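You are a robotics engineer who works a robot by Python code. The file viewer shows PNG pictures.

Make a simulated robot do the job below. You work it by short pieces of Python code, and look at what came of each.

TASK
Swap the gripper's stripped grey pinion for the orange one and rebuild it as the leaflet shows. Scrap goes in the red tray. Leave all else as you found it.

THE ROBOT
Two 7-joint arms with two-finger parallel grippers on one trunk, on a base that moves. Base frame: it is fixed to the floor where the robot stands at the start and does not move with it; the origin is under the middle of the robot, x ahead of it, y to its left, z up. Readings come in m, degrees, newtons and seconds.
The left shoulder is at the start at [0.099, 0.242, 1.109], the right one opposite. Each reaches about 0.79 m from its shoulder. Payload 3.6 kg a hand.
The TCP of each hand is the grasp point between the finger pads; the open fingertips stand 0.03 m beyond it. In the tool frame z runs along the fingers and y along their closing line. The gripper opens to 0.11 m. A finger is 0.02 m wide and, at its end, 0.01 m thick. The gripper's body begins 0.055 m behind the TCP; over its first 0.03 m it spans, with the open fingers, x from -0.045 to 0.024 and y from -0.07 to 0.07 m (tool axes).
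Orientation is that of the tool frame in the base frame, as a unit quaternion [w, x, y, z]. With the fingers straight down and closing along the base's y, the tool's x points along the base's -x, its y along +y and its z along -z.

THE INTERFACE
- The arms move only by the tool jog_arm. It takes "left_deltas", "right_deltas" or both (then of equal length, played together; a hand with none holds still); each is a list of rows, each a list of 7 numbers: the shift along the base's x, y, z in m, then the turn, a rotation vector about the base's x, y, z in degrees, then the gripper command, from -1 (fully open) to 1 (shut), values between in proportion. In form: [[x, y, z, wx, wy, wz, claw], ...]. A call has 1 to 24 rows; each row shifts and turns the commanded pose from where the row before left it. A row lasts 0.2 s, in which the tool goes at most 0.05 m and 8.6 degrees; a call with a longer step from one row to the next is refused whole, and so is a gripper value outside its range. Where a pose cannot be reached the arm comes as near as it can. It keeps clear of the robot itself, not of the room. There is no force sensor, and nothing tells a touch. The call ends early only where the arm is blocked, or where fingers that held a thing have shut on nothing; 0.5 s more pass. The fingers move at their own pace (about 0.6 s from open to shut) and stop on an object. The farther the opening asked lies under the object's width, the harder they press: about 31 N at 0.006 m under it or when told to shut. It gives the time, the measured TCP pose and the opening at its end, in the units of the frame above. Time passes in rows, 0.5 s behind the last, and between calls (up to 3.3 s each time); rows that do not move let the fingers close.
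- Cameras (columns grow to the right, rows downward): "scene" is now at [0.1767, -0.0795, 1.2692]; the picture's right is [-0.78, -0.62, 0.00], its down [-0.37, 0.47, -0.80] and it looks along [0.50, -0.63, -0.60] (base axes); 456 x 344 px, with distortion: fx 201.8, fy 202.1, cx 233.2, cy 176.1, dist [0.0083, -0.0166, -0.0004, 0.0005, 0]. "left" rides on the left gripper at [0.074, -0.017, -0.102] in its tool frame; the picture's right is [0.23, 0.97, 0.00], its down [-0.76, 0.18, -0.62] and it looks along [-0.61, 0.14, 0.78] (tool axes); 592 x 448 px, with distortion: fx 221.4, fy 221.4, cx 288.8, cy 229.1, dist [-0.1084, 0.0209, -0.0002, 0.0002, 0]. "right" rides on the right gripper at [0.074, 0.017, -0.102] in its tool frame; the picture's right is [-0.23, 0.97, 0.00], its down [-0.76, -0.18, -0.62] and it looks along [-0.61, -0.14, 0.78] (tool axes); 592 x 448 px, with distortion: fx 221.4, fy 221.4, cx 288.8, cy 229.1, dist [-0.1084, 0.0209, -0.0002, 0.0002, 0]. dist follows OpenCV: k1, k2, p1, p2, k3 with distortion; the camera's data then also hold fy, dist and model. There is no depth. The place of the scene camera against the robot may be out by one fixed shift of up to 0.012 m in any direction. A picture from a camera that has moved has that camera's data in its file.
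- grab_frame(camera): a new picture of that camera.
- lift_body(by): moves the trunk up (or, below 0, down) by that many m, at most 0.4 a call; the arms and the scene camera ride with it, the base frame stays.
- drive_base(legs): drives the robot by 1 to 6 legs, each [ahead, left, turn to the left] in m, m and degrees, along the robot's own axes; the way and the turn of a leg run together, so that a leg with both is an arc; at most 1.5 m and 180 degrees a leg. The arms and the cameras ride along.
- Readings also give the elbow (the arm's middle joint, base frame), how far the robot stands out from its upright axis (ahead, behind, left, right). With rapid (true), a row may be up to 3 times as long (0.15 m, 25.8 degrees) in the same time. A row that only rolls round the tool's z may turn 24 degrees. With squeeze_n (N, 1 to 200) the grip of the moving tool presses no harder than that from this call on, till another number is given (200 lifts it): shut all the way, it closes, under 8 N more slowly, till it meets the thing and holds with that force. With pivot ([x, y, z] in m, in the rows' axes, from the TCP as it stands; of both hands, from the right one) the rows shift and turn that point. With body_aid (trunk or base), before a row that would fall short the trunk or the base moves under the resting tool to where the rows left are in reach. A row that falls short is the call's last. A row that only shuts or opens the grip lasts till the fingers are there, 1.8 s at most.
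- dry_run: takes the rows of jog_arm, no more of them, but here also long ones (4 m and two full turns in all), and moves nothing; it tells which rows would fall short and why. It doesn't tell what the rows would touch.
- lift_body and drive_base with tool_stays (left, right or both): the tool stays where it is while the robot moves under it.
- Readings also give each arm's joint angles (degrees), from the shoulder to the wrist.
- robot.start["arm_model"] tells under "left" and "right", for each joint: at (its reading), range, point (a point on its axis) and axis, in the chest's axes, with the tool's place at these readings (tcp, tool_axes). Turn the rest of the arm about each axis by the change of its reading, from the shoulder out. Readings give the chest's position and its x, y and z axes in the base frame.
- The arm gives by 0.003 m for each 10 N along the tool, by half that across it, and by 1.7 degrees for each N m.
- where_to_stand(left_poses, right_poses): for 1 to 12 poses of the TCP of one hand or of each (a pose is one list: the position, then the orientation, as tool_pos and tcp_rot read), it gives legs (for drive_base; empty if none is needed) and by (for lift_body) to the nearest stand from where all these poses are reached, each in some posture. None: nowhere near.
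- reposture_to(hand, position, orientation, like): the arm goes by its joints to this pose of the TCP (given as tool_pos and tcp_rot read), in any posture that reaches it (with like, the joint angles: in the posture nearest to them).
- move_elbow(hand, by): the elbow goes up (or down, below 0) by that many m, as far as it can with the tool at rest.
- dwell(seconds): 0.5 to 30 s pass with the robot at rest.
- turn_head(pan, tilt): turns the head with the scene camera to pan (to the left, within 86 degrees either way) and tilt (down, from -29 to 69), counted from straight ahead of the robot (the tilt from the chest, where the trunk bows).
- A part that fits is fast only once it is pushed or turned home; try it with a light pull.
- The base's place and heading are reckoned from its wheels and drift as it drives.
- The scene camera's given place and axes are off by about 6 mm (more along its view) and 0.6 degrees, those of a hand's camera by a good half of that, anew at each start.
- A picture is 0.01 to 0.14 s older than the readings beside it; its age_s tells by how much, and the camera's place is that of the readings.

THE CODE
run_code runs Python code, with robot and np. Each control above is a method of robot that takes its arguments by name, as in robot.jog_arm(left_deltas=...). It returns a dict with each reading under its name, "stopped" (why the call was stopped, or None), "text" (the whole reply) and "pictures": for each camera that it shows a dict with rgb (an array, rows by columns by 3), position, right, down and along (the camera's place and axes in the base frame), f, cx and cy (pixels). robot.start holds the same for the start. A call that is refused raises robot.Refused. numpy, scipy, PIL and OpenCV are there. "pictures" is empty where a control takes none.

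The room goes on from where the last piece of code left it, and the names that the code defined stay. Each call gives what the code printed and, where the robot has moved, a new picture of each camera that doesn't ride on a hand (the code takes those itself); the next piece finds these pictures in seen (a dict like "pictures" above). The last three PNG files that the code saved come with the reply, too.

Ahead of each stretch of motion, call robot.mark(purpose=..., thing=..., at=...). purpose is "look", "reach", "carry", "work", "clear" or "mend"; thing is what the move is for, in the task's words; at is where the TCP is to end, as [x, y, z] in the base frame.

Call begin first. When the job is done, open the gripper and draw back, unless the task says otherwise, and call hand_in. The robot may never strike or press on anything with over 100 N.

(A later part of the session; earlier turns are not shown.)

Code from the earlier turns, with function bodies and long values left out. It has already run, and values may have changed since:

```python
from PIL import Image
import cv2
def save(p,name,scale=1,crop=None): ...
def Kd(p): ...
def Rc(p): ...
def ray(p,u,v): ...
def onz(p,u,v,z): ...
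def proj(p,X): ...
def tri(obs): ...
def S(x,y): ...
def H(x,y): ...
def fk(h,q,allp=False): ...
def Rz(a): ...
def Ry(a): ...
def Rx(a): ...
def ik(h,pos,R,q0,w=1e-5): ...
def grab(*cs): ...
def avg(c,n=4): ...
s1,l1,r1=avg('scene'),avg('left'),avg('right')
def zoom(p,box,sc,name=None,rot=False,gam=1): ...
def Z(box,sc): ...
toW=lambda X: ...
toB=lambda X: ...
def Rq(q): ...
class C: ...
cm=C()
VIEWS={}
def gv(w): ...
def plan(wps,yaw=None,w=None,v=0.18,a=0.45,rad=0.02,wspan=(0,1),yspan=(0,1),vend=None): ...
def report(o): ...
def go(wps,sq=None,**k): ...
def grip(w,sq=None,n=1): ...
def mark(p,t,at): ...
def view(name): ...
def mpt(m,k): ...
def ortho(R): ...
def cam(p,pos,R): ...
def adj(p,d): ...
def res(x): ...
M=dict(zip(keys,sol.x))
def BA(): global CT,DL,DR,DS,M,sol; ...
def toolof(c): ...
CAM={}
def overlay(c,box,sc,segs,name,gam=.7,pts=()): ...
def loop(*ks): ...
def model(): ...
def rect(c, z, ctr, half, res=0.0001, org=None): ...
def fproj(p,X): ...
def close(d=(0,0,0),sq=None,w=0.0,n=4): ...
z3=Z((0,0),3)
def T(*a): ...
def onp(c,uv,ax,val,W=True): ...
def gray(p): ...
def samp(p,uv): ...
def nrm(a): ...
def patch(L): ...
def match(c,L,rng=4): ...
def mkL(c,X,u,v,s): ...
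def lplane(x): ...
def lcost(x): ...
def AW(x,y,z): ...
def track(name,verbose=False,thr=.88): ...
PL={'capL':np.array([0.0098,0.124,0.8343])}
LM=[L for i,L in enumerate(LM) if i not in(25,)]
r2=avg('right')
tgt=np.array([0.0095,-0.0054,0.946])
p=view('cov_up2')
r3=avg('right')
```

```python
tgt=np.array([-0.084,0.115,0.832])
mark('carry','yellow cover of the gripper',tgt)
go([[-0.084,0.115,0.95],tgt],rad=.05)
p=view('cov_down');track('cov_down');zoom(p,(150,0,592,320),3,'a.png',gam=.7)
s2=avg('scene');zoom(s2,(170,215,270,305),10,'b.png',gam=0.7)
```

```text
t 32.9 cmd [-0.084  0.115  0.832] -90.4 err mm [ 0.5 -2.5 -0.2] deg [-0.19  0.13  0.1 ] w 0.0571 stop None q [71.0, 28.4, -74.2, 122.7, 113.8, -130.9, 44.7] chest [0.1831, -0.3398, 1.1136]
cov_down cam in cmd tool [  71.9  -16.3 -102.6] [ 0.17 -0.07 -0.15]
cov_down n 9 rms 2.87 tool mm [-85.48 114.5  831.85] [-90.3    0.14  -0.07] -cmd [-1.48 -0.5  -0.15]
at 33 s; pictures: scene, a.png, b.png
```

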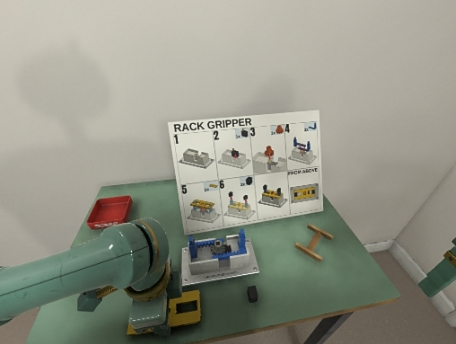

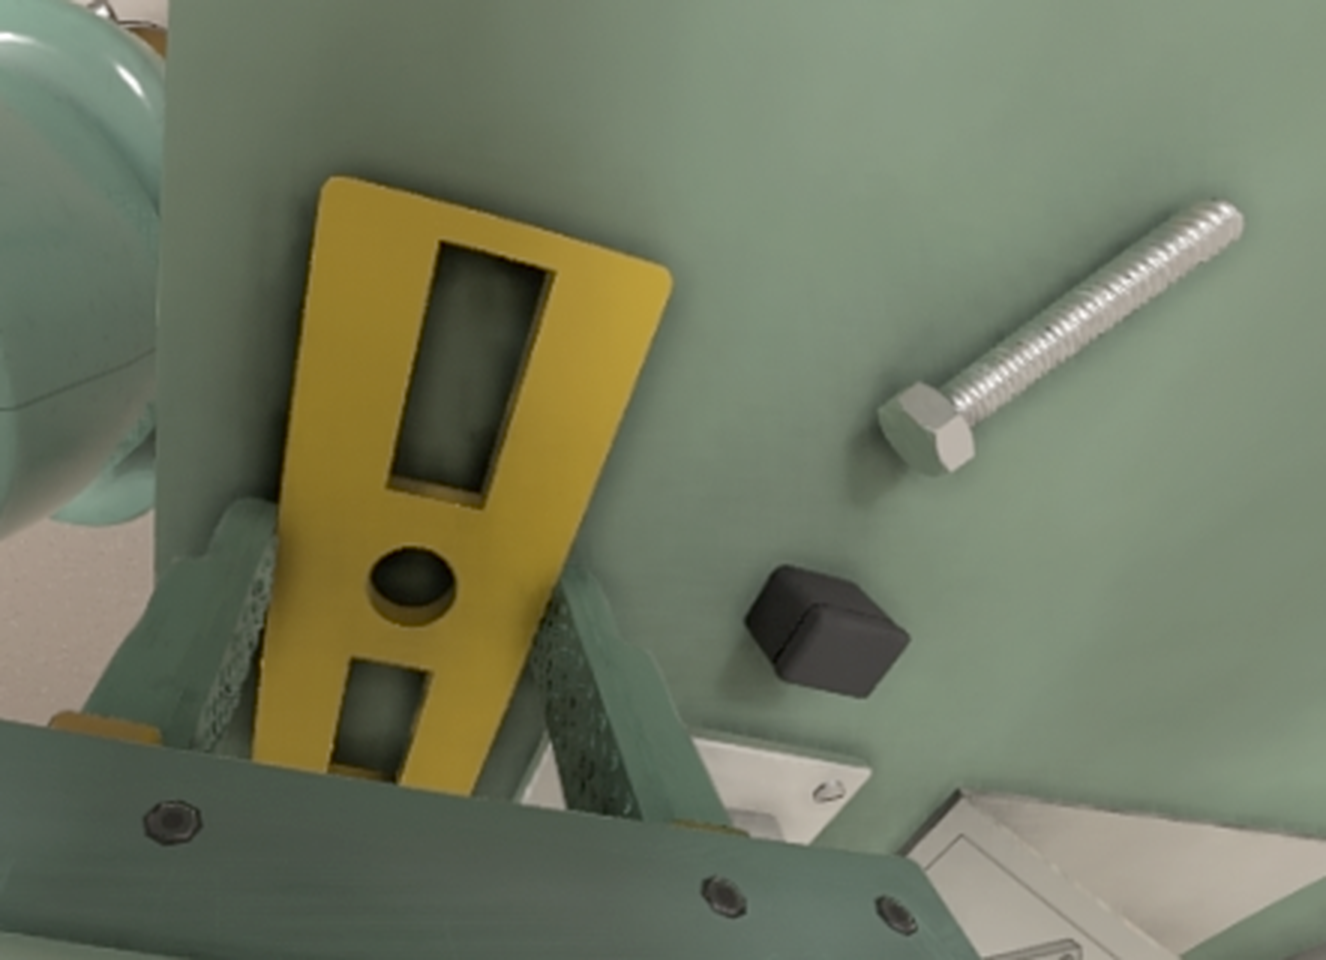

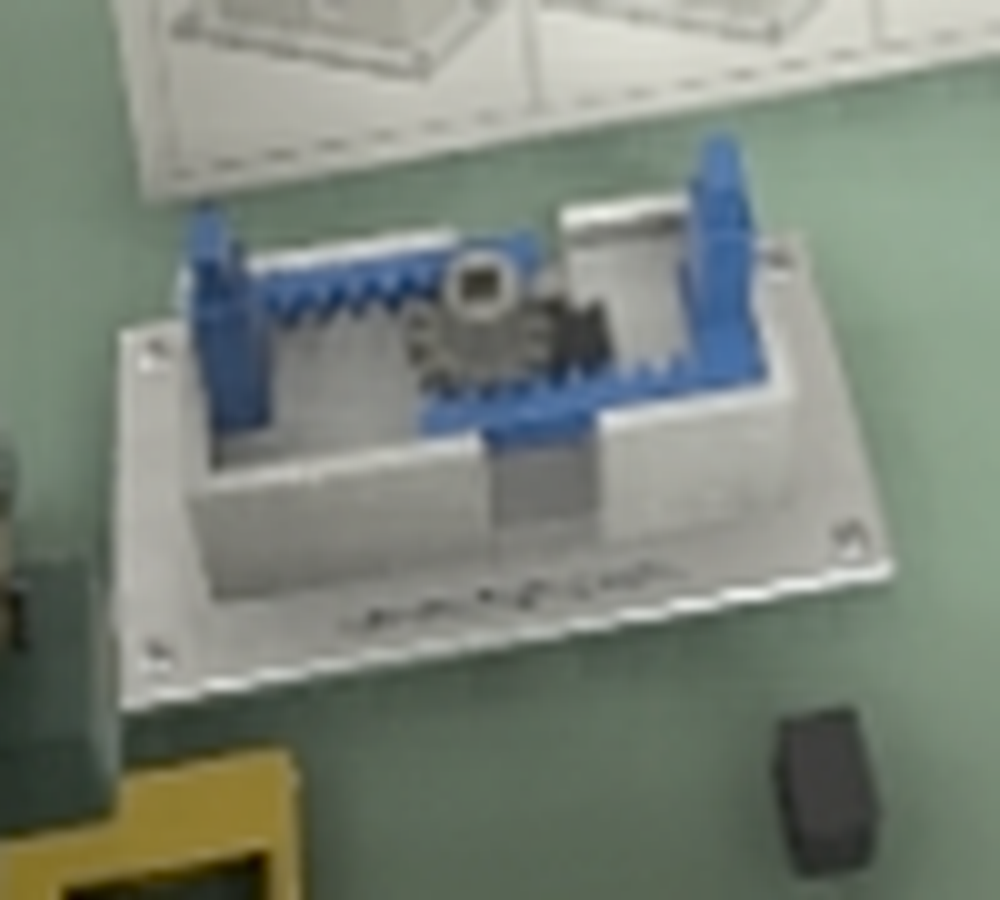

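```python
mark('carry','yellow cover of the gripper',cm.p+[0,0,-.0015])
close((0,0,-.0015),w=0.072)
PL['cov']=cm.p.copy();view('cov_rel')
tgt=np.array([0.0099,-0.0057,0.925])
mark('reach','grey pinion',tgt)
go([[-0.084,0.115,0.89],[-0.06,0.02,0.94],[0.0099,-0.0057,0.945],tgt],rad=.04,w=0.034,wspan=(.3,.8))
p=view('pin_above');track('pin_above');zoom(p,(230,50,360,260),6,'a.png',gam=.7)
Image.fromarray((255*(rect(CAM['pin_above'],.85,(M['cx'],M['cy']),(.035,.072))/255)**.7).astype(np.uint8)).save('b.png')
```

```text
t 33.6 cmd [-0.084   0.115   0.8305] -90.4 err mm [-0.7 -1.5  0. ] deg [-0.19  0.13  0.1 ] w 0.0721 stop None q [70.6, 28.7, -74.2, 122.9, 113.4, -130.8, 44.5] chest [0.1832, -0.3398, 1.1136]
cov_rel cam in cmd tool [  72.8  -16.5 -102.5] [ 0.22 -0.18  0.04]
t 36.2 cmd [ 0.0099 -0.0057  0.925 ] -90.4 err mm [-0.6 -1.4 -2.2] deg [-0.07 -0.09  0.17] w 0.0344 stop None q [88.5, 3.8, -71.7, 88.6, 125.1, -135.1, 40.3] chest [0.1821, -0.3392, 1.1138]
pin_above cam in cmd tool [ 72.7 -17.5 -99.1] [-0.08  0.03 -0.05]
pin_above n 31 rms 3.02 tool mm [ 10.5   -6.53 922.65] [-90.26  -0.17  -0.01] -cmd [ 0.6  -0.83 -2.35]
at 36 s; pictures: scene, a.png, b.png
```

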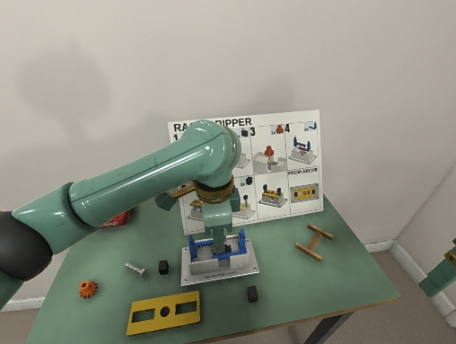

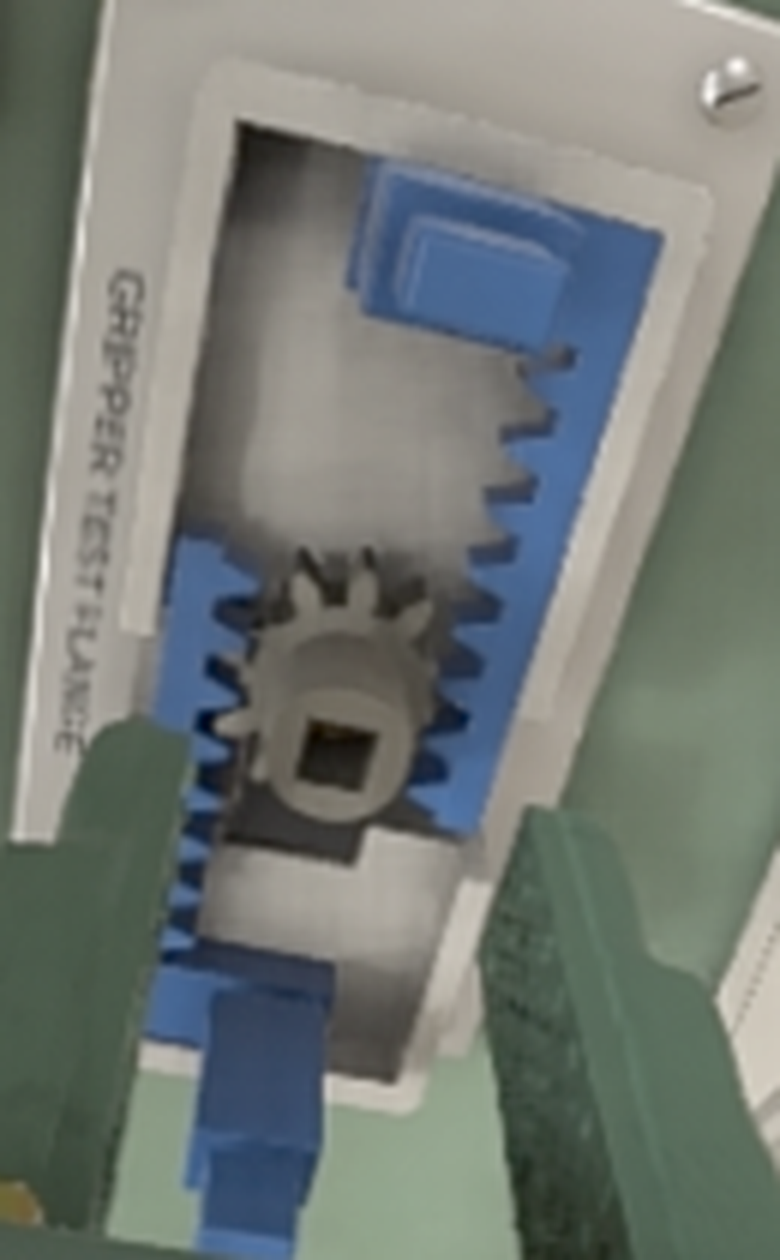

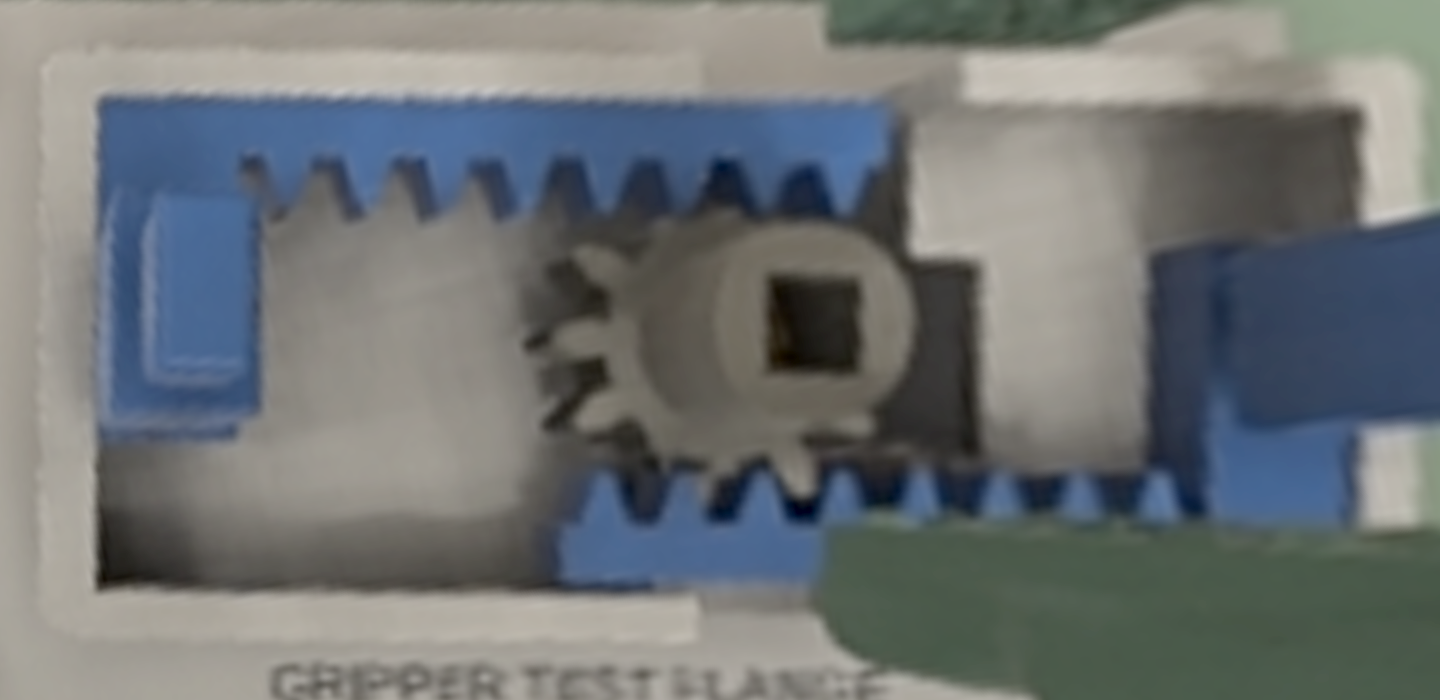

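```python
view('pin_above2');track('pin_above2')
tgt=np.array([0.0099,-0.0054,0.8865])
mark('reach','grey pinion',tgt)
go([tgt],v=.06)
p=view('pin_pre');track('pin_pre');zoom(p,(230,130,360,260),8,'a.png',gam=.7)
```

```text
pin_above2 cam in cmd tool [ 72.7 -17.5 -99.1] [-0.08  0.03 -0.05]
pin_above2 n 31 rms 3.03 tool mm [ 10.5   -6.53 922.65] [-90.26  -0.17  -0.01] -cmd [ 0.6  -0.83 -2.35]
t 37.4 cmd [ 0.0099 -0.0054  0.8865] -90.4 err mm [ 1.4 -0.9  0.4] deg [-0.07 -0.09  0.01] w 0.0344 stop None q [83.2, 3.9, -71.9, 88.4, 118.0, -132.9, 37.1] chest [0.1821, -0.3392, 1.1138]
pin_pre cam in cmd tool [  72.7  -17.8 -101.6] [-0.12 -0.03 -0.04]
pin_pre n 25 rms 1.27 tool mm [ 10.13  -6.39 885.48] [-90.22  -0.26  -0.04] -cmd [ 0.23 -0.99 -1.02]
at 37 s; pictures: scene, a.png
```

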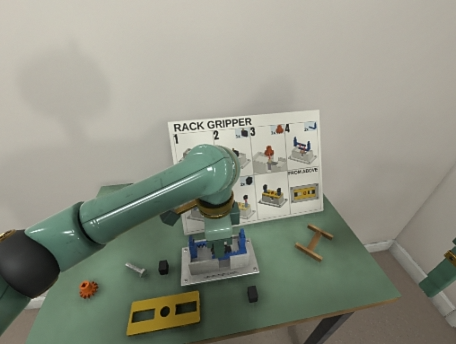

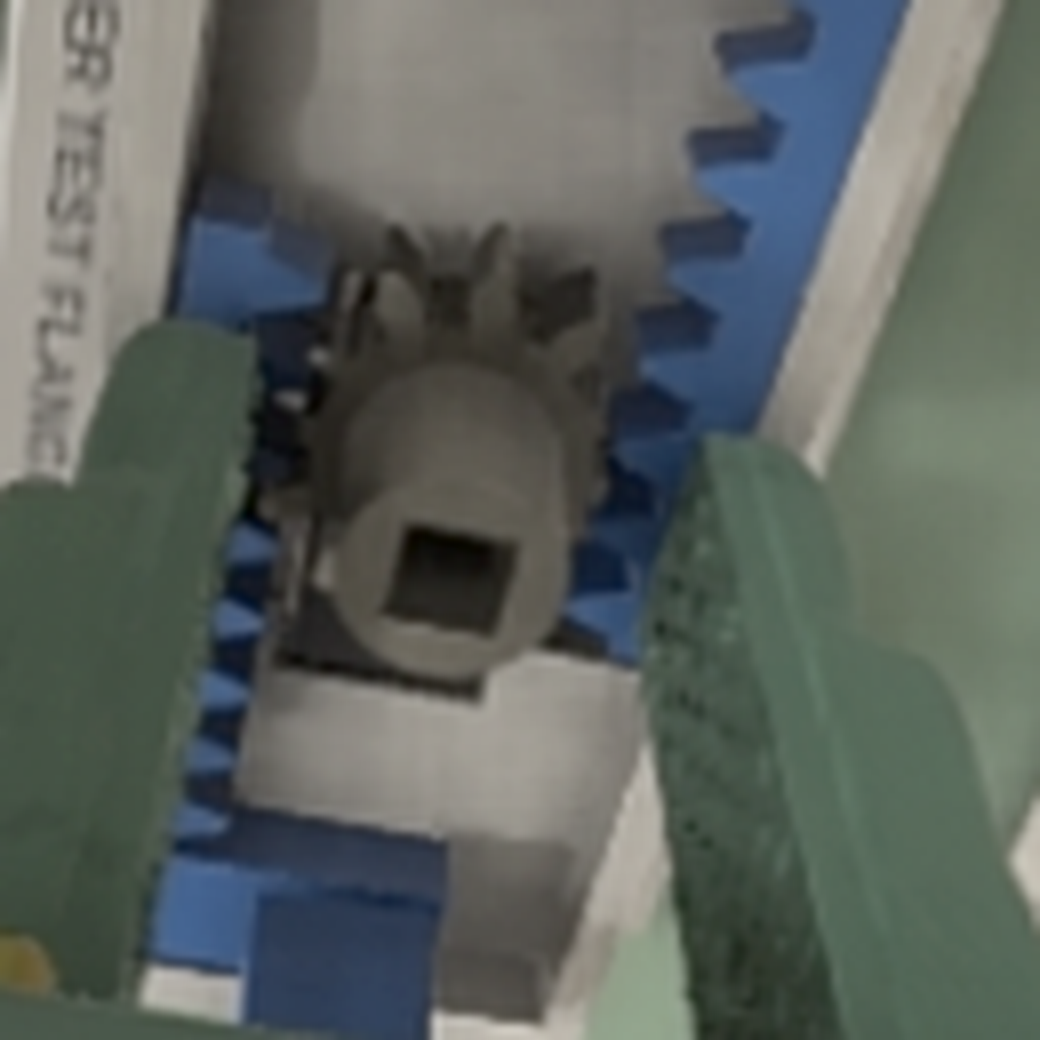

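```python
close((-.0003,0,0))
view('pin_grip');track('pin_grip')
tgt=cm.p+[0,-.0005,.022]
mark('work','grey pinion',tgt)
go([tgt],v=.025)
p=view('pin_up');track('pin_up')
Image.fromarray(np.hstack([zoom(VIEWS[k],(235,110,345,260),6,gam=.6) for k in('pin_grip','pin_up')])).save('a.png')
r4=avg('right');zoom(r4,(480,175,592,285),9,'b.png',gam=0.7)
s3=avg('scene');zoom(s3,(70,185,170,305),9,'c.png')
```

```text
t 38.1 cmd [ 0.0096 -0.0054  0.8865] -90.4 err mm [ 1.2 -0.9  0.2] deg [-0.07 -0.09  0.01] w 0.0168 stop None q [83.1, 3.9, -71.9, 88.5, 118.0, -132.8, 37.2] chest [0.1821, -0.3391, 1.1138]
pin_grip cam in cmd tool [  72.8  -17.9 -101.4] [-0.08 -0.06 -0.06]
pin_grip n 26 rms 0.9 tool mm [  9.6   -6.24 885.3 ] [-90.25  -0.23  -0.08] -cmd [-0.   -0.84 -1.2 ]
t 39.9 cmd [ 0.0096 -0.0059  0.9085] -90.4 err mm [-0.4 -0.8 -0.2] deg [-0.07 -0.09  0.01] w 0.0168 stop None q [85.8, 3.9, -71.5, 89.1, 122.2, -134.8, 39.7] chest [0.1828, -0.3401, 1.1151]
pin_up cam in cmd tool [  74.4  -18.9 -101.6] [-0.2  -0.05 -0.05]
pin_up n 29 rms 1.21 tool mm [  8.71  -5.74 908.2 ] [-90.27  -0.25  -0.07] -cmd [-0.89  0.16 -0.3 ]
at 40 s; pictures: scene, a.png, b.png, c.png
```

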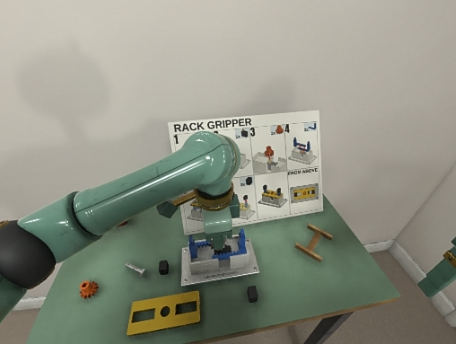

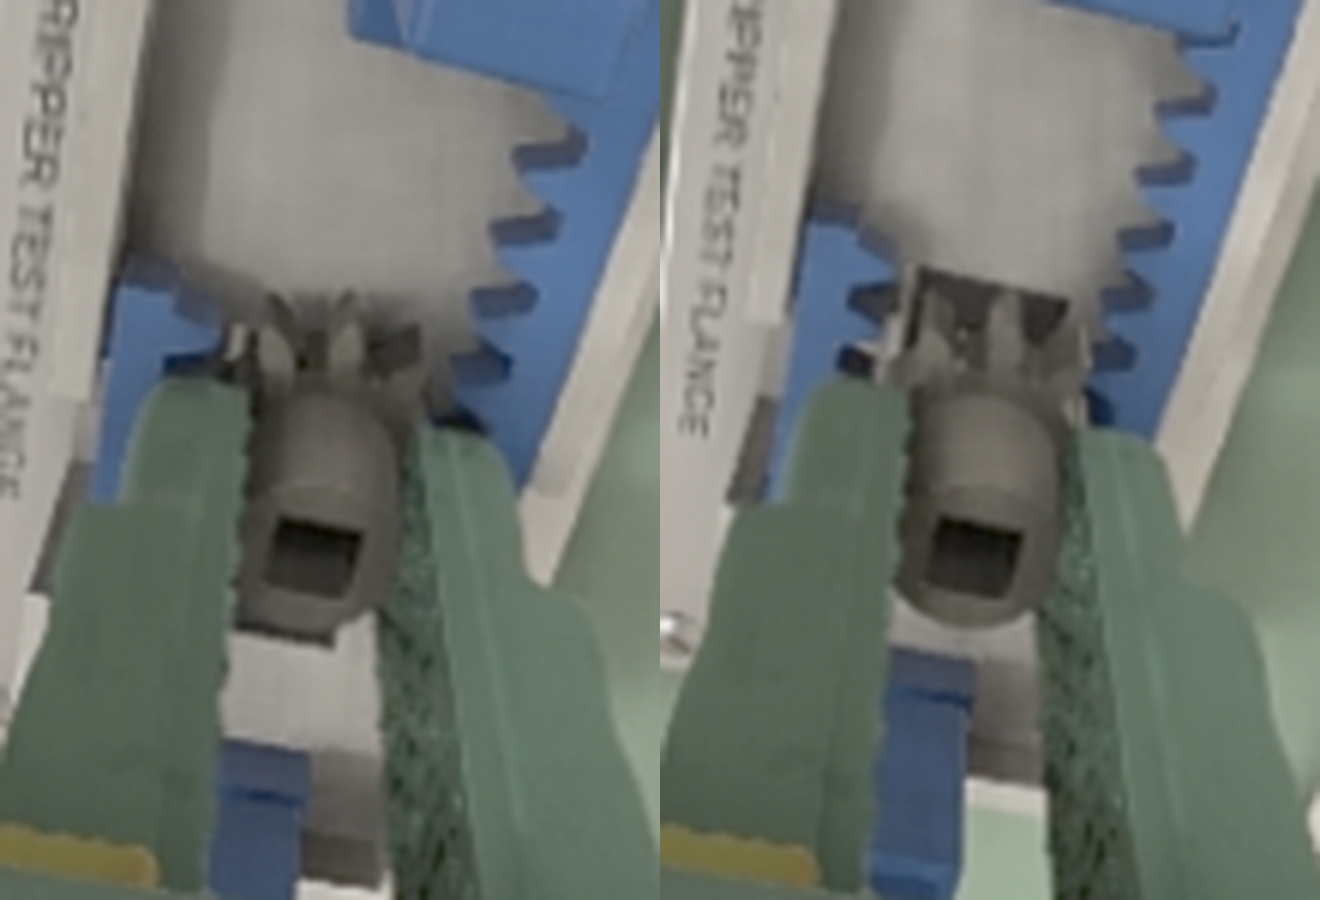

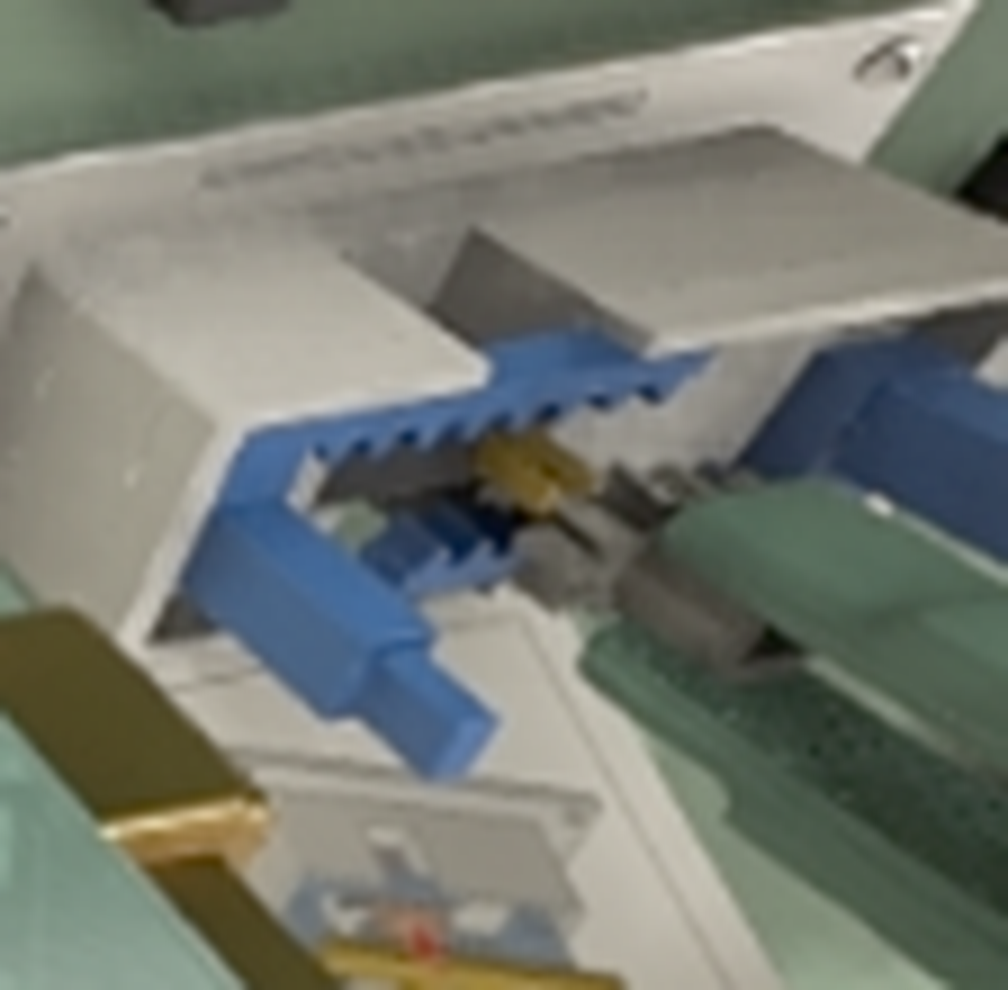

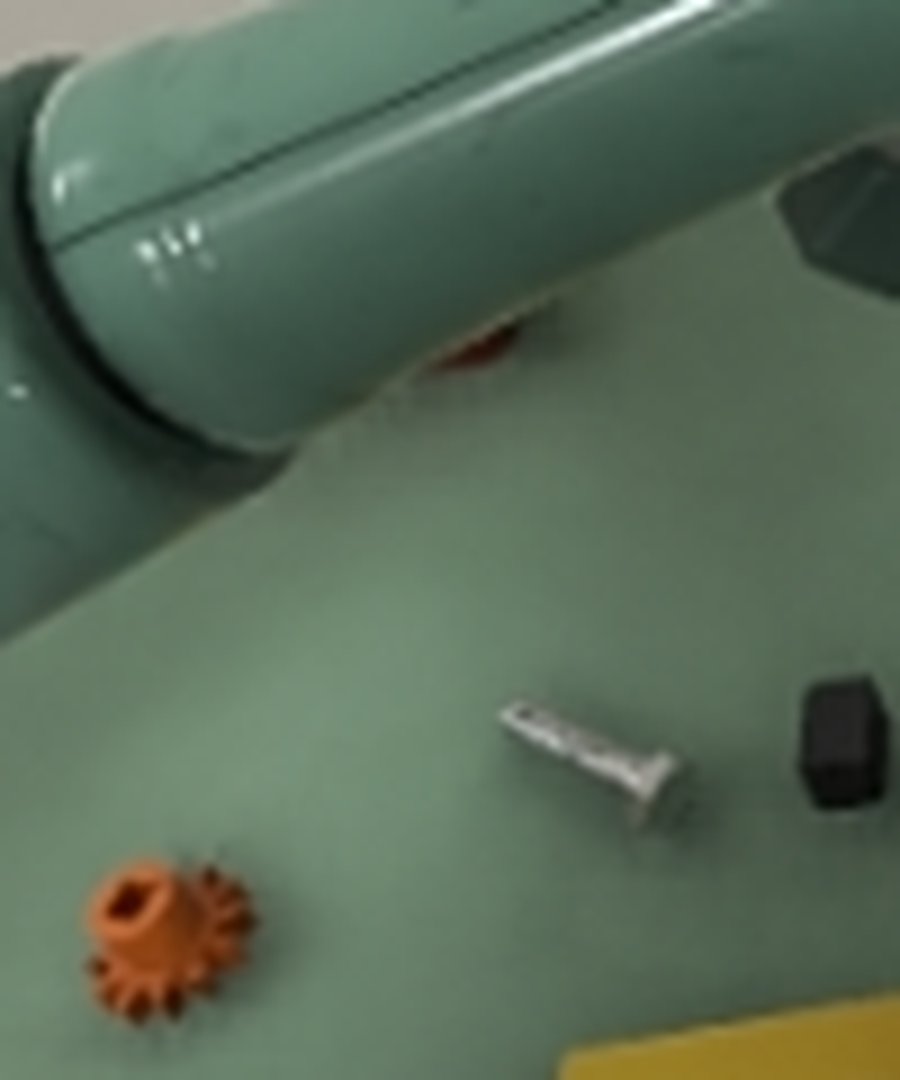

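```python
c=CAM['s1']
print('base',[toW(onz(c,*z3(*a),.7995)) for a in[(272,688),(378,675)]],toW(onz(CAM['v1'],*Z((340,185),10)(355,725),.7995)))
for z in(.82,.83): print([toW(onz(c,*z3(*a),z)) for a in[(295,595),(394,587),(383,652),(261,667)]])
for z in(.826,.83,.834): print('orange',toW(onz(CAM['v1'],*Z((435,140),18)(642,538),z)),toW(onz(c,*Z((70,185),9)(131,899),z)))
oc=toW(onz(CAM['v1'],*Z((435,140),18)(642,538),.83))
Image.fromarray(np.hstack([rect(CAM['v1'],.83,oc,(.035,.035)),rect(c,.83,oc,(.035,.035))])).save('a.png')
zoom(s1,(78,185,143,240),14,'b.png',gam=.7)
rows=plan([[0.0096,-0.0059,0.975],[0.05,0.2,0.975],[0.215,0.305,0.93],[0.215,0.305,0.85]],rad=.04)[0];print(len(rows),robot.dry_run(left_deltas=rows)['text'])
```

```text
base [array([0.1651, 0.3414, 0.7995]), array([0.164 , 0.2462, 0.7995])] [0.1987 0.2443 0.7995]
[array([0.2725, 0.3475, 0.82  ]), array([0.2674, 0.2468, 0.82  ]), array([0.1736, 0.2376, 0.82  ]), array([0.1741, 0.3459, 0.82  ])]
[array([0.2606, 0.34  , 0.83  ]), array([0.2555, 0.2415, 0.83  ]), array([0.1639, 0.2324, 0.83  ]), array([0.1643, 0.3384, 0.83  ])]
orange [-0.0122  0.2827  0.826 ] [-0.0127  0.2825  0.826 ]
orange [-0.0129  0.2787  0.83  ] [-0.0149  0.2801  0.83  ]
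orange [-0.0137  0.2747  0.834 ] [-0.0172  0.2776  0.834 ]
22 every row is in reach
at 40 s; pictures: scene, a.png, b.png
```

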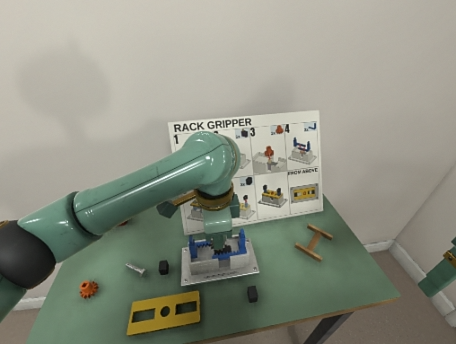

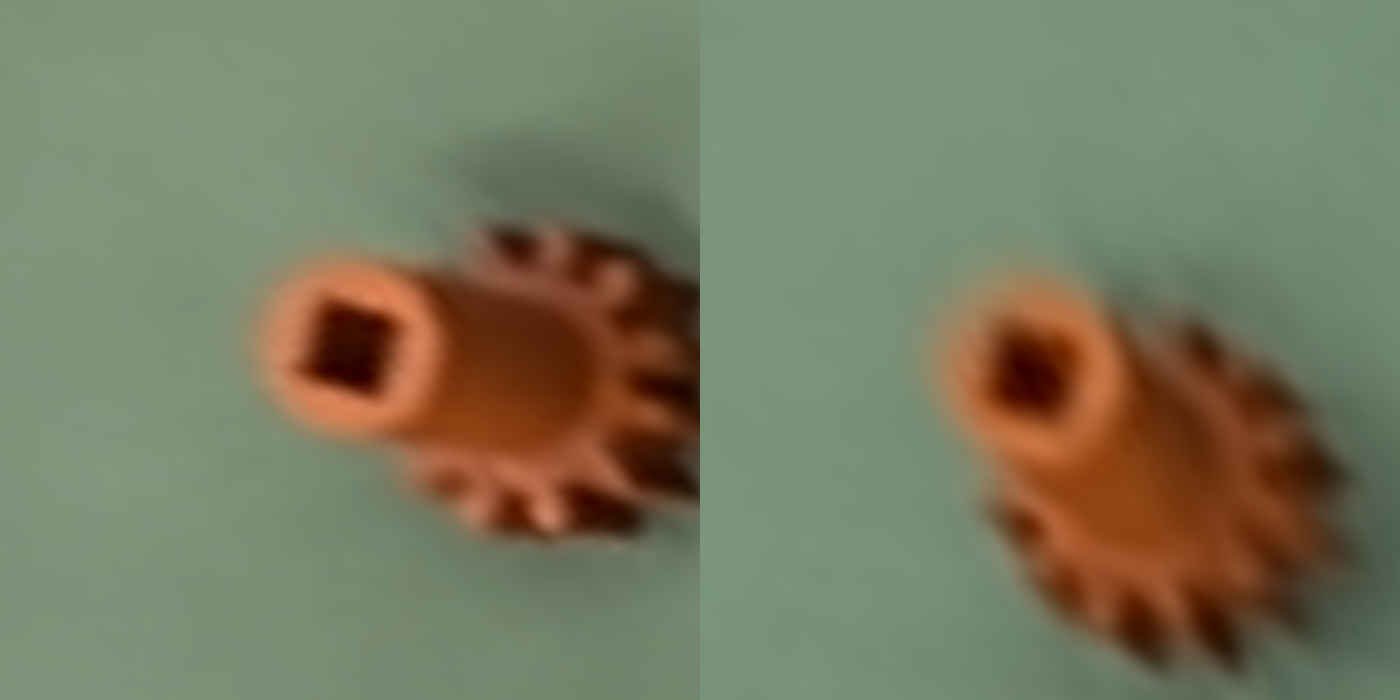

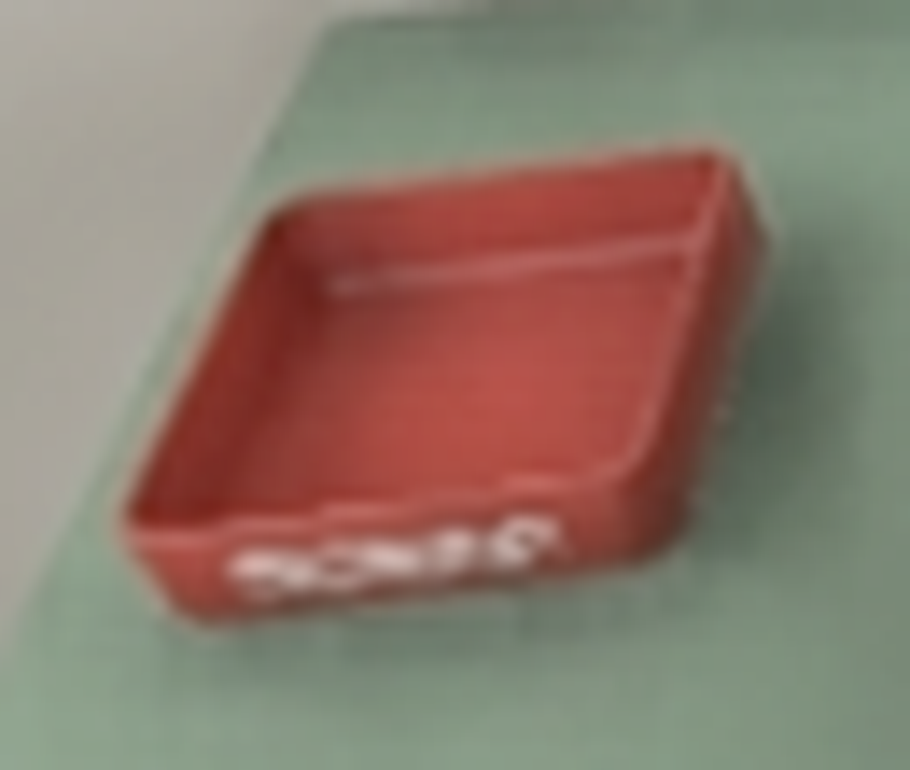

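```python
tgt=np.array([0.208,0.29,0.8495])
mark('carry','grey pinion',tgt)
go([[0.0096,-0.0059,0.975],[0.05,0.2,0.965],[0.208,0.29,0.925],tgt],rad=.04,v=.22)
p=view('tray');zoom(p,(0,0,592,448),2,'a.png',gam=.7)
```

```text
t 43.9 cmd [0.208  0.29   0.8495] -90.4 err mm [ 0.2  0.2 -1.4] deg [ 0.09 -0.07  0.01] w 0.0168 stop None q [82.7, 16.8, -47.3, 41.1, 90.5, -119.6, -35.3] chest [0.1829, -0.3399, 1.113]
tray cam in cmd tool [  73.8  -17.7 -100.4] [-0.13 -0.05 -0.06]
at 44 s; pictures: scene, a.png
```

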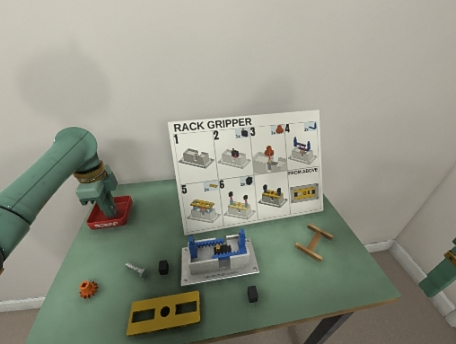

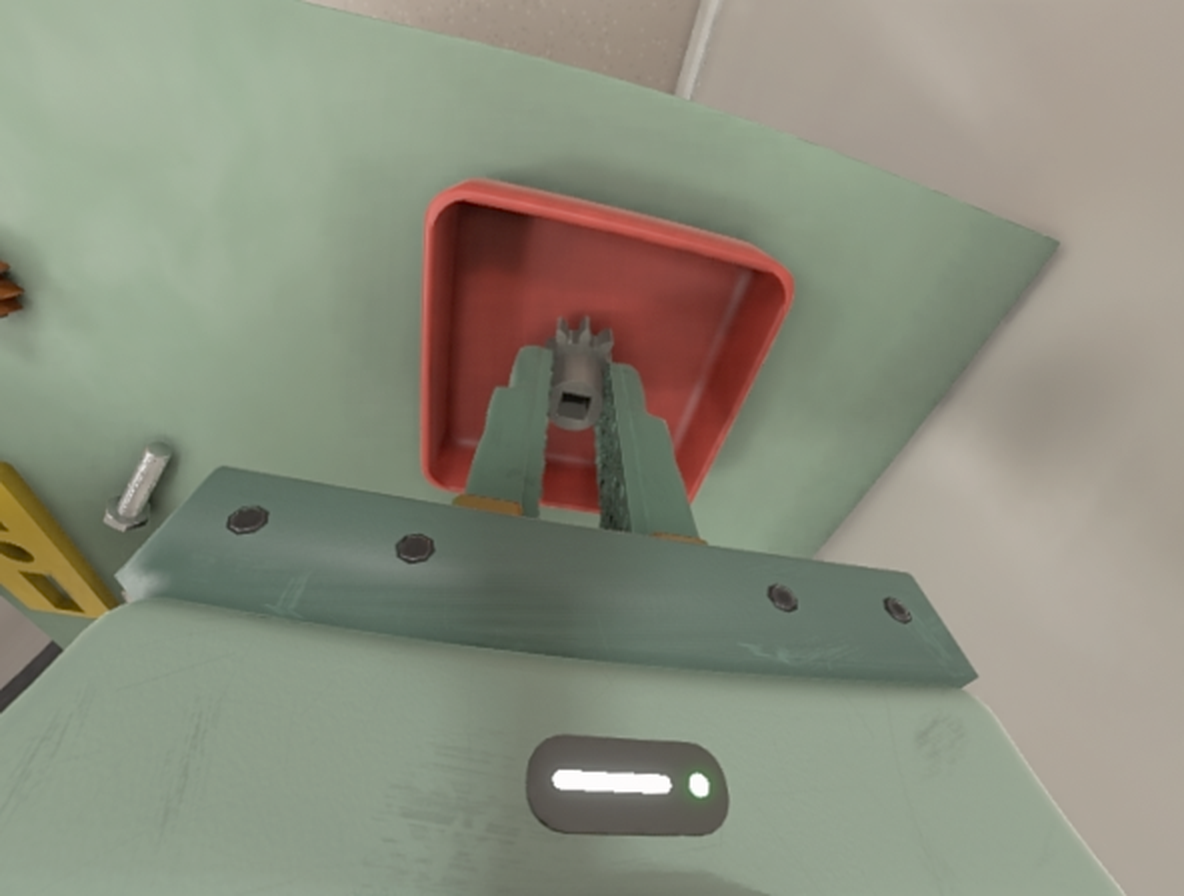

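```python
s4=avg('scene');r5=avg('right')
mark('clear','grey pinion',cm.p+[0,0,-.001])
close((0,0,-.001),w=0.036)
tgt=np.array([-0.0125,0.279,0.874])
mark('reach','orange pinion',tgt)
go([[0.208,0.29,0.905],[-0.0125,0.279,0.905],tgt],rad=.028,yaw=-107.5)
p=view('or_above');track('or_above');zoom(p,(230,110,360,240),7,'a.png',gam=.7)
c=CAM['or_above']
def grid(im,res=1e-4):
    im=np.ascontiguousarray((255*(im/255)**.7).astype(np.uint8));h,w=im.shape[:2];cv2.drawMarker(im,(w//2,h//2),(0,255,255),cv2.MARKER_CROSS,30);return im
Image.fromarray(np.hstack([grid(rect(c,z,(-.0129,.279),(.022,.022),.67e-4)) for z in(.83,.81)])).save('b.png')
zoom(s4,(175,220,265,285),12,'c.png',gam=0.7)
```

```text
t 44.9 cmd [0.208  0.29   0.8485] -90.4 err mm [-0.   0.  -0.2] deg [ 0.09 -0.07  0.01] w 0.0355 stop None q [82.7, 16.8, -47.3, 41.3, 90.6, -119.8, -35.1] chest [0.1829, -0.3398, 1.113]
t 47.9 cmd [-0.0125  0.279   0.874 ] -107.5 err mm [-1.6 -1.3 -0.1] deg [-0.08  0.08 -0.  ] w 0.0355 stop None q [66.8, 51.3, -54.0, 117.8, 122.6, -133.2, -1.0] chest [0.1828, -0.3397, 1.113]
or_above cam in cmd tool [  72.9  -17.9 -102. ] [-0.08 -0.2  -0.1 ]
or_above few landmarks 0 (array([-0.0132,  0.2777,  0.8748]), array([-107.4 ,   -0.01,   -0.21]))
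at 48 s; pictures: scene, a.png, b.png, c.png
```

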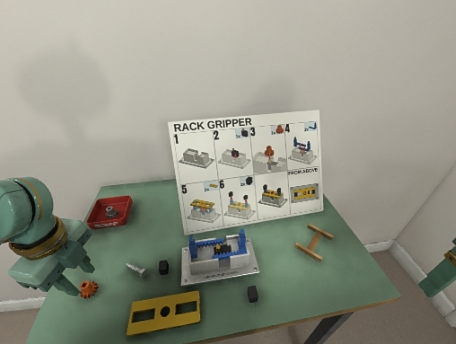

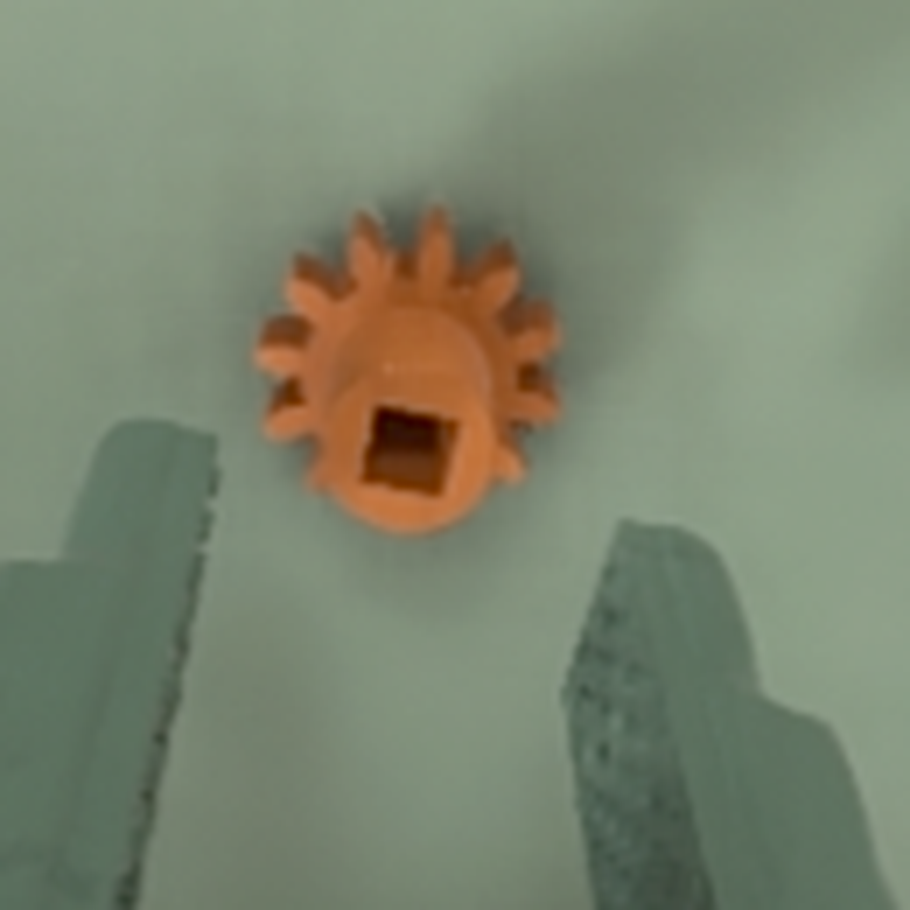

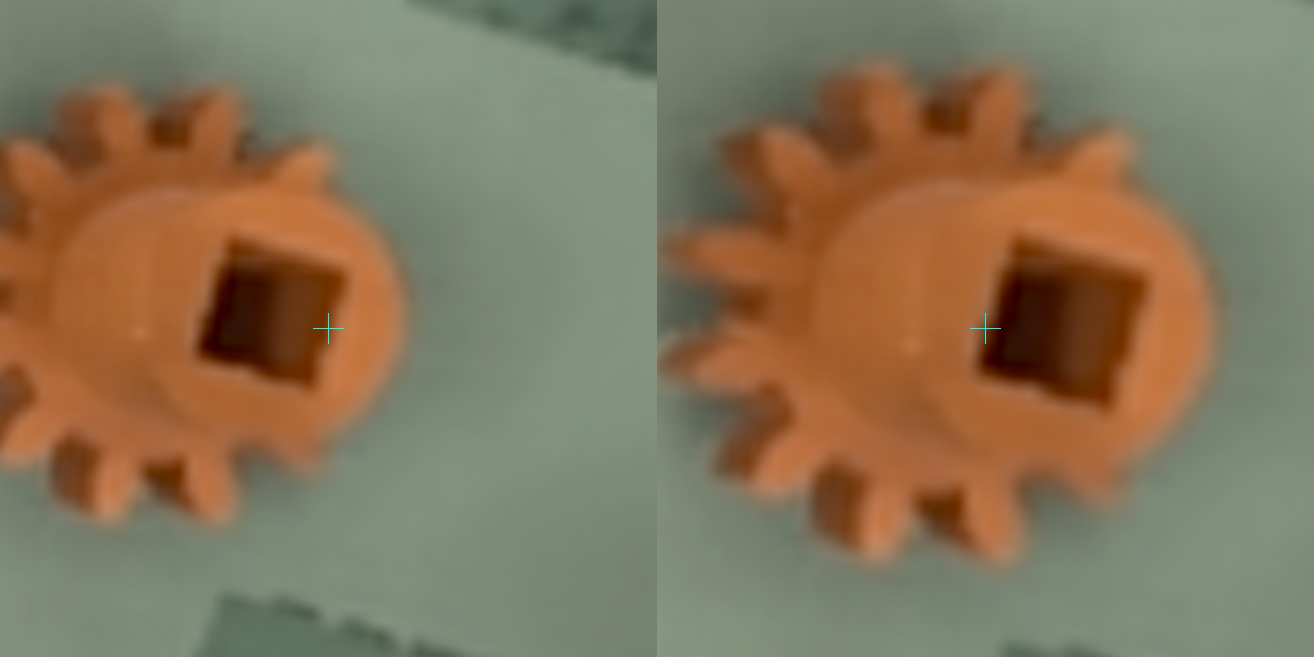

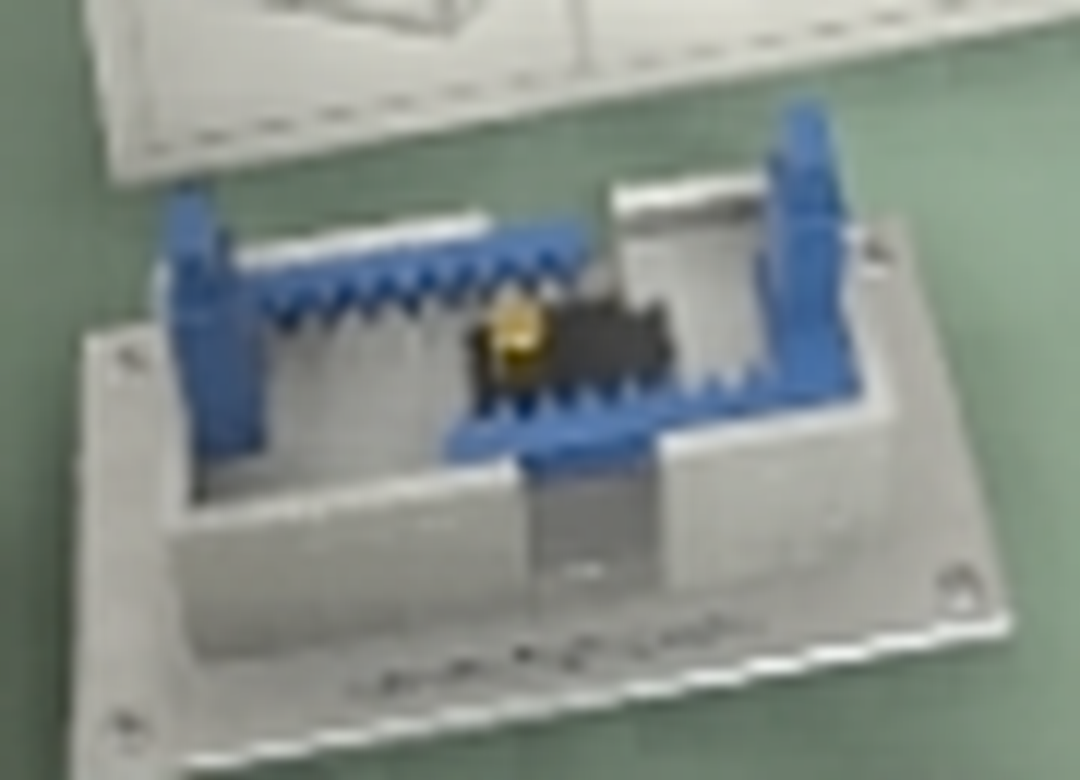

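```python
tgt=np.array([-0.0112,0.2822,0.8435])
mark('reach','orange pinion',tgt)
go([tgt],yaw=-104.5,v=.06)
p=view('or_pre');track('or_pre')
def rect_tool(p,z,half=.02,res=.67e-4):
    # view from above in the tool frame: up = +y, left = +x
    n=int(round(2*half/res));a=half-(np.arange(n)+.5)*res;YY,XX=np.meshgrid(a,a,indexing='ij')
    uv=fproj(CT,np.c_[XX.ravel(),YY.ravel(),np.full(n*n,z)]).astype(np.float32).reshape(n,n,2)
    return cv2.remap(p['rgb'],uv[...,0],uv[...,1],cv2.INTER_CUBIC)
Image.fromarray(np.vstack([np.hstack([grid(rect_tool(VIEWS[k],z)) for k in('pin_grip','or_pre')]) for z in(.0152,.0342)])).save('a.png')
```

```text
t 49.1 cmd [-0.0112  0.2822  0.8435] -104.5 err mm [-0.  -0.6 -1.4] deg [-0.26  0.23 -0.08] w 0.0355 stop None q [59.8, 49.9, -50.9, 115.8, 115.3, -130.8, -3.2] chest [0.1825, -0.3404, 1.1143]
or_pre cam in cmd tool [  74.5  -15.6 -100. ] [-0.06 -0.2   0.16]
or_pre few landmarks 0 (array([-0.0095,  0.2819,  0.8423]), array([-104.66,   -0.01,   -0.21]))
at 49 s; pictures: scene, a.png
```

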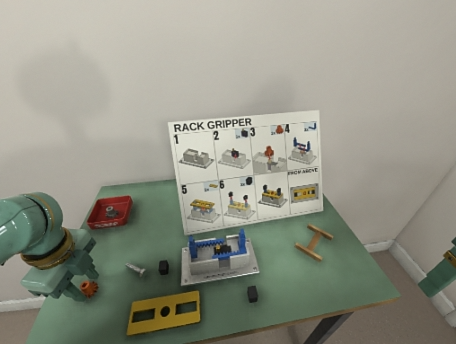

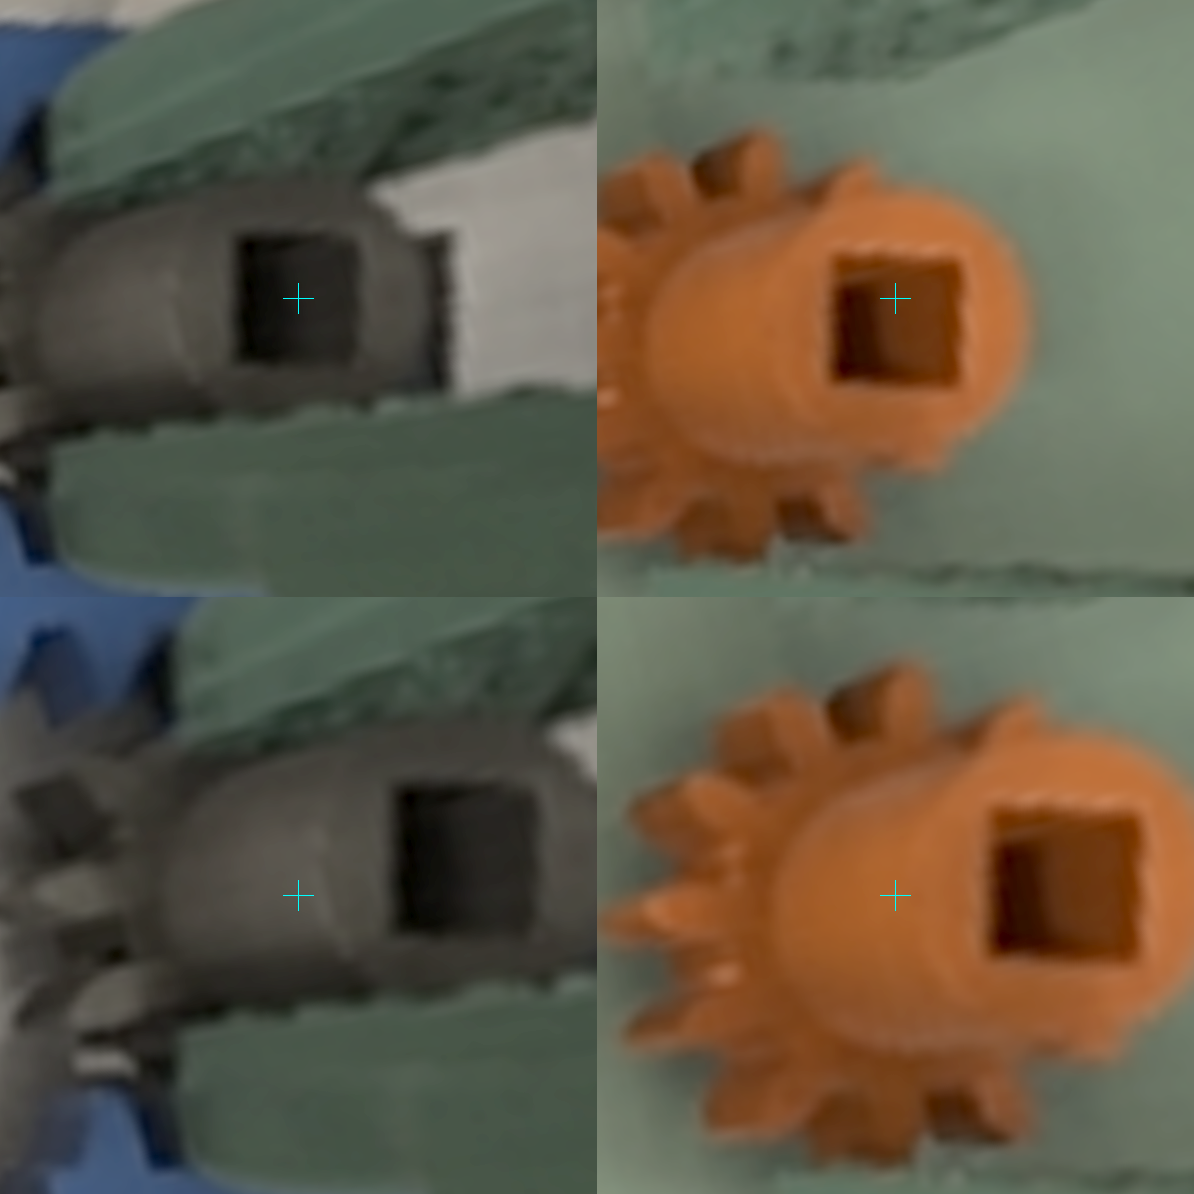

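```python
close((-.00135,.00035,0))
view('or_grip');track('or_grip')
tgt=np.array([0.0096,-0.0056,0.9095])
mark('carry','orange pinion',tgt)
go([[cm.p[0],cm.p[1],0.92],[0.003,0.12,0.972],[0.0096,-0.0056,0.975],tgt],yaw=-90.4,rad=.04,v=.18)
p=view('or_up');track('or_up')
Image.fromarray(np.vstack([np.hstack([grid(rect_tool(VIEWS[k],z,.02,.9e-4)) for k in('pin_grip','or_grip','or_up')]) for z in(.0152,.0342)])).save('a.png')
r6=avg('right')
Image.fromarray(np.hstack([zoom(q,(522,205,582,265),11,gam=.7) for q in(r4,r6)])).save('b.png')
Image.fromarray(np.hstack([zoom(VIEWS[k],(235,110,345,260),6,gam=.6) for k in('pin_up','or_up')])).save('c.png')
```

```text
t 49.8 cmd [-0.0126  0.2826  0.8435] -104.5 err mm [0.6 0.  0.6] deg [-0.17  0.15 -0.08] w 0.0163 stop None q [59.8, 50.2, -50.9, 116.2, 115.5, -130.8, -3.0] chest [0.1825, -0.3404, 1.1143]
or_grip cam in cmd tool [  75.1  -17.4 -101.6] [ 0.07 -0.2   0.14]
or_grip few landmarks 0 (array([-0.0127,  0.2833,  0.8438]), array([-104.64,    0.12,   -0.17]))
t 53.8 cmd [ 0.0096 -0.0056  0.9095] -90.4 err mm [ 0.4  1.4 -1. ] deg [0.07 0.09 0.1 ] w 0.0163 stop None q [88.3, 4.7, -74.5, 88.7, 121.8, -130.0, 37.0] chest [0.1823, -0.3406, 1.1148]
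or_up cam in cmd tool [  73.7  -16.4 -100.8] [ 0.04 -0.16 -0.12]
or_up n 29 rms 0.67 tool mm [  9.71  -5.55 907.6 ] [-90.25  -0.06  -0.08] -cmd [ 0.11  0.05 -1.9 ]
at 54 s; pictures: scene, a.png, b.png, c.png
```

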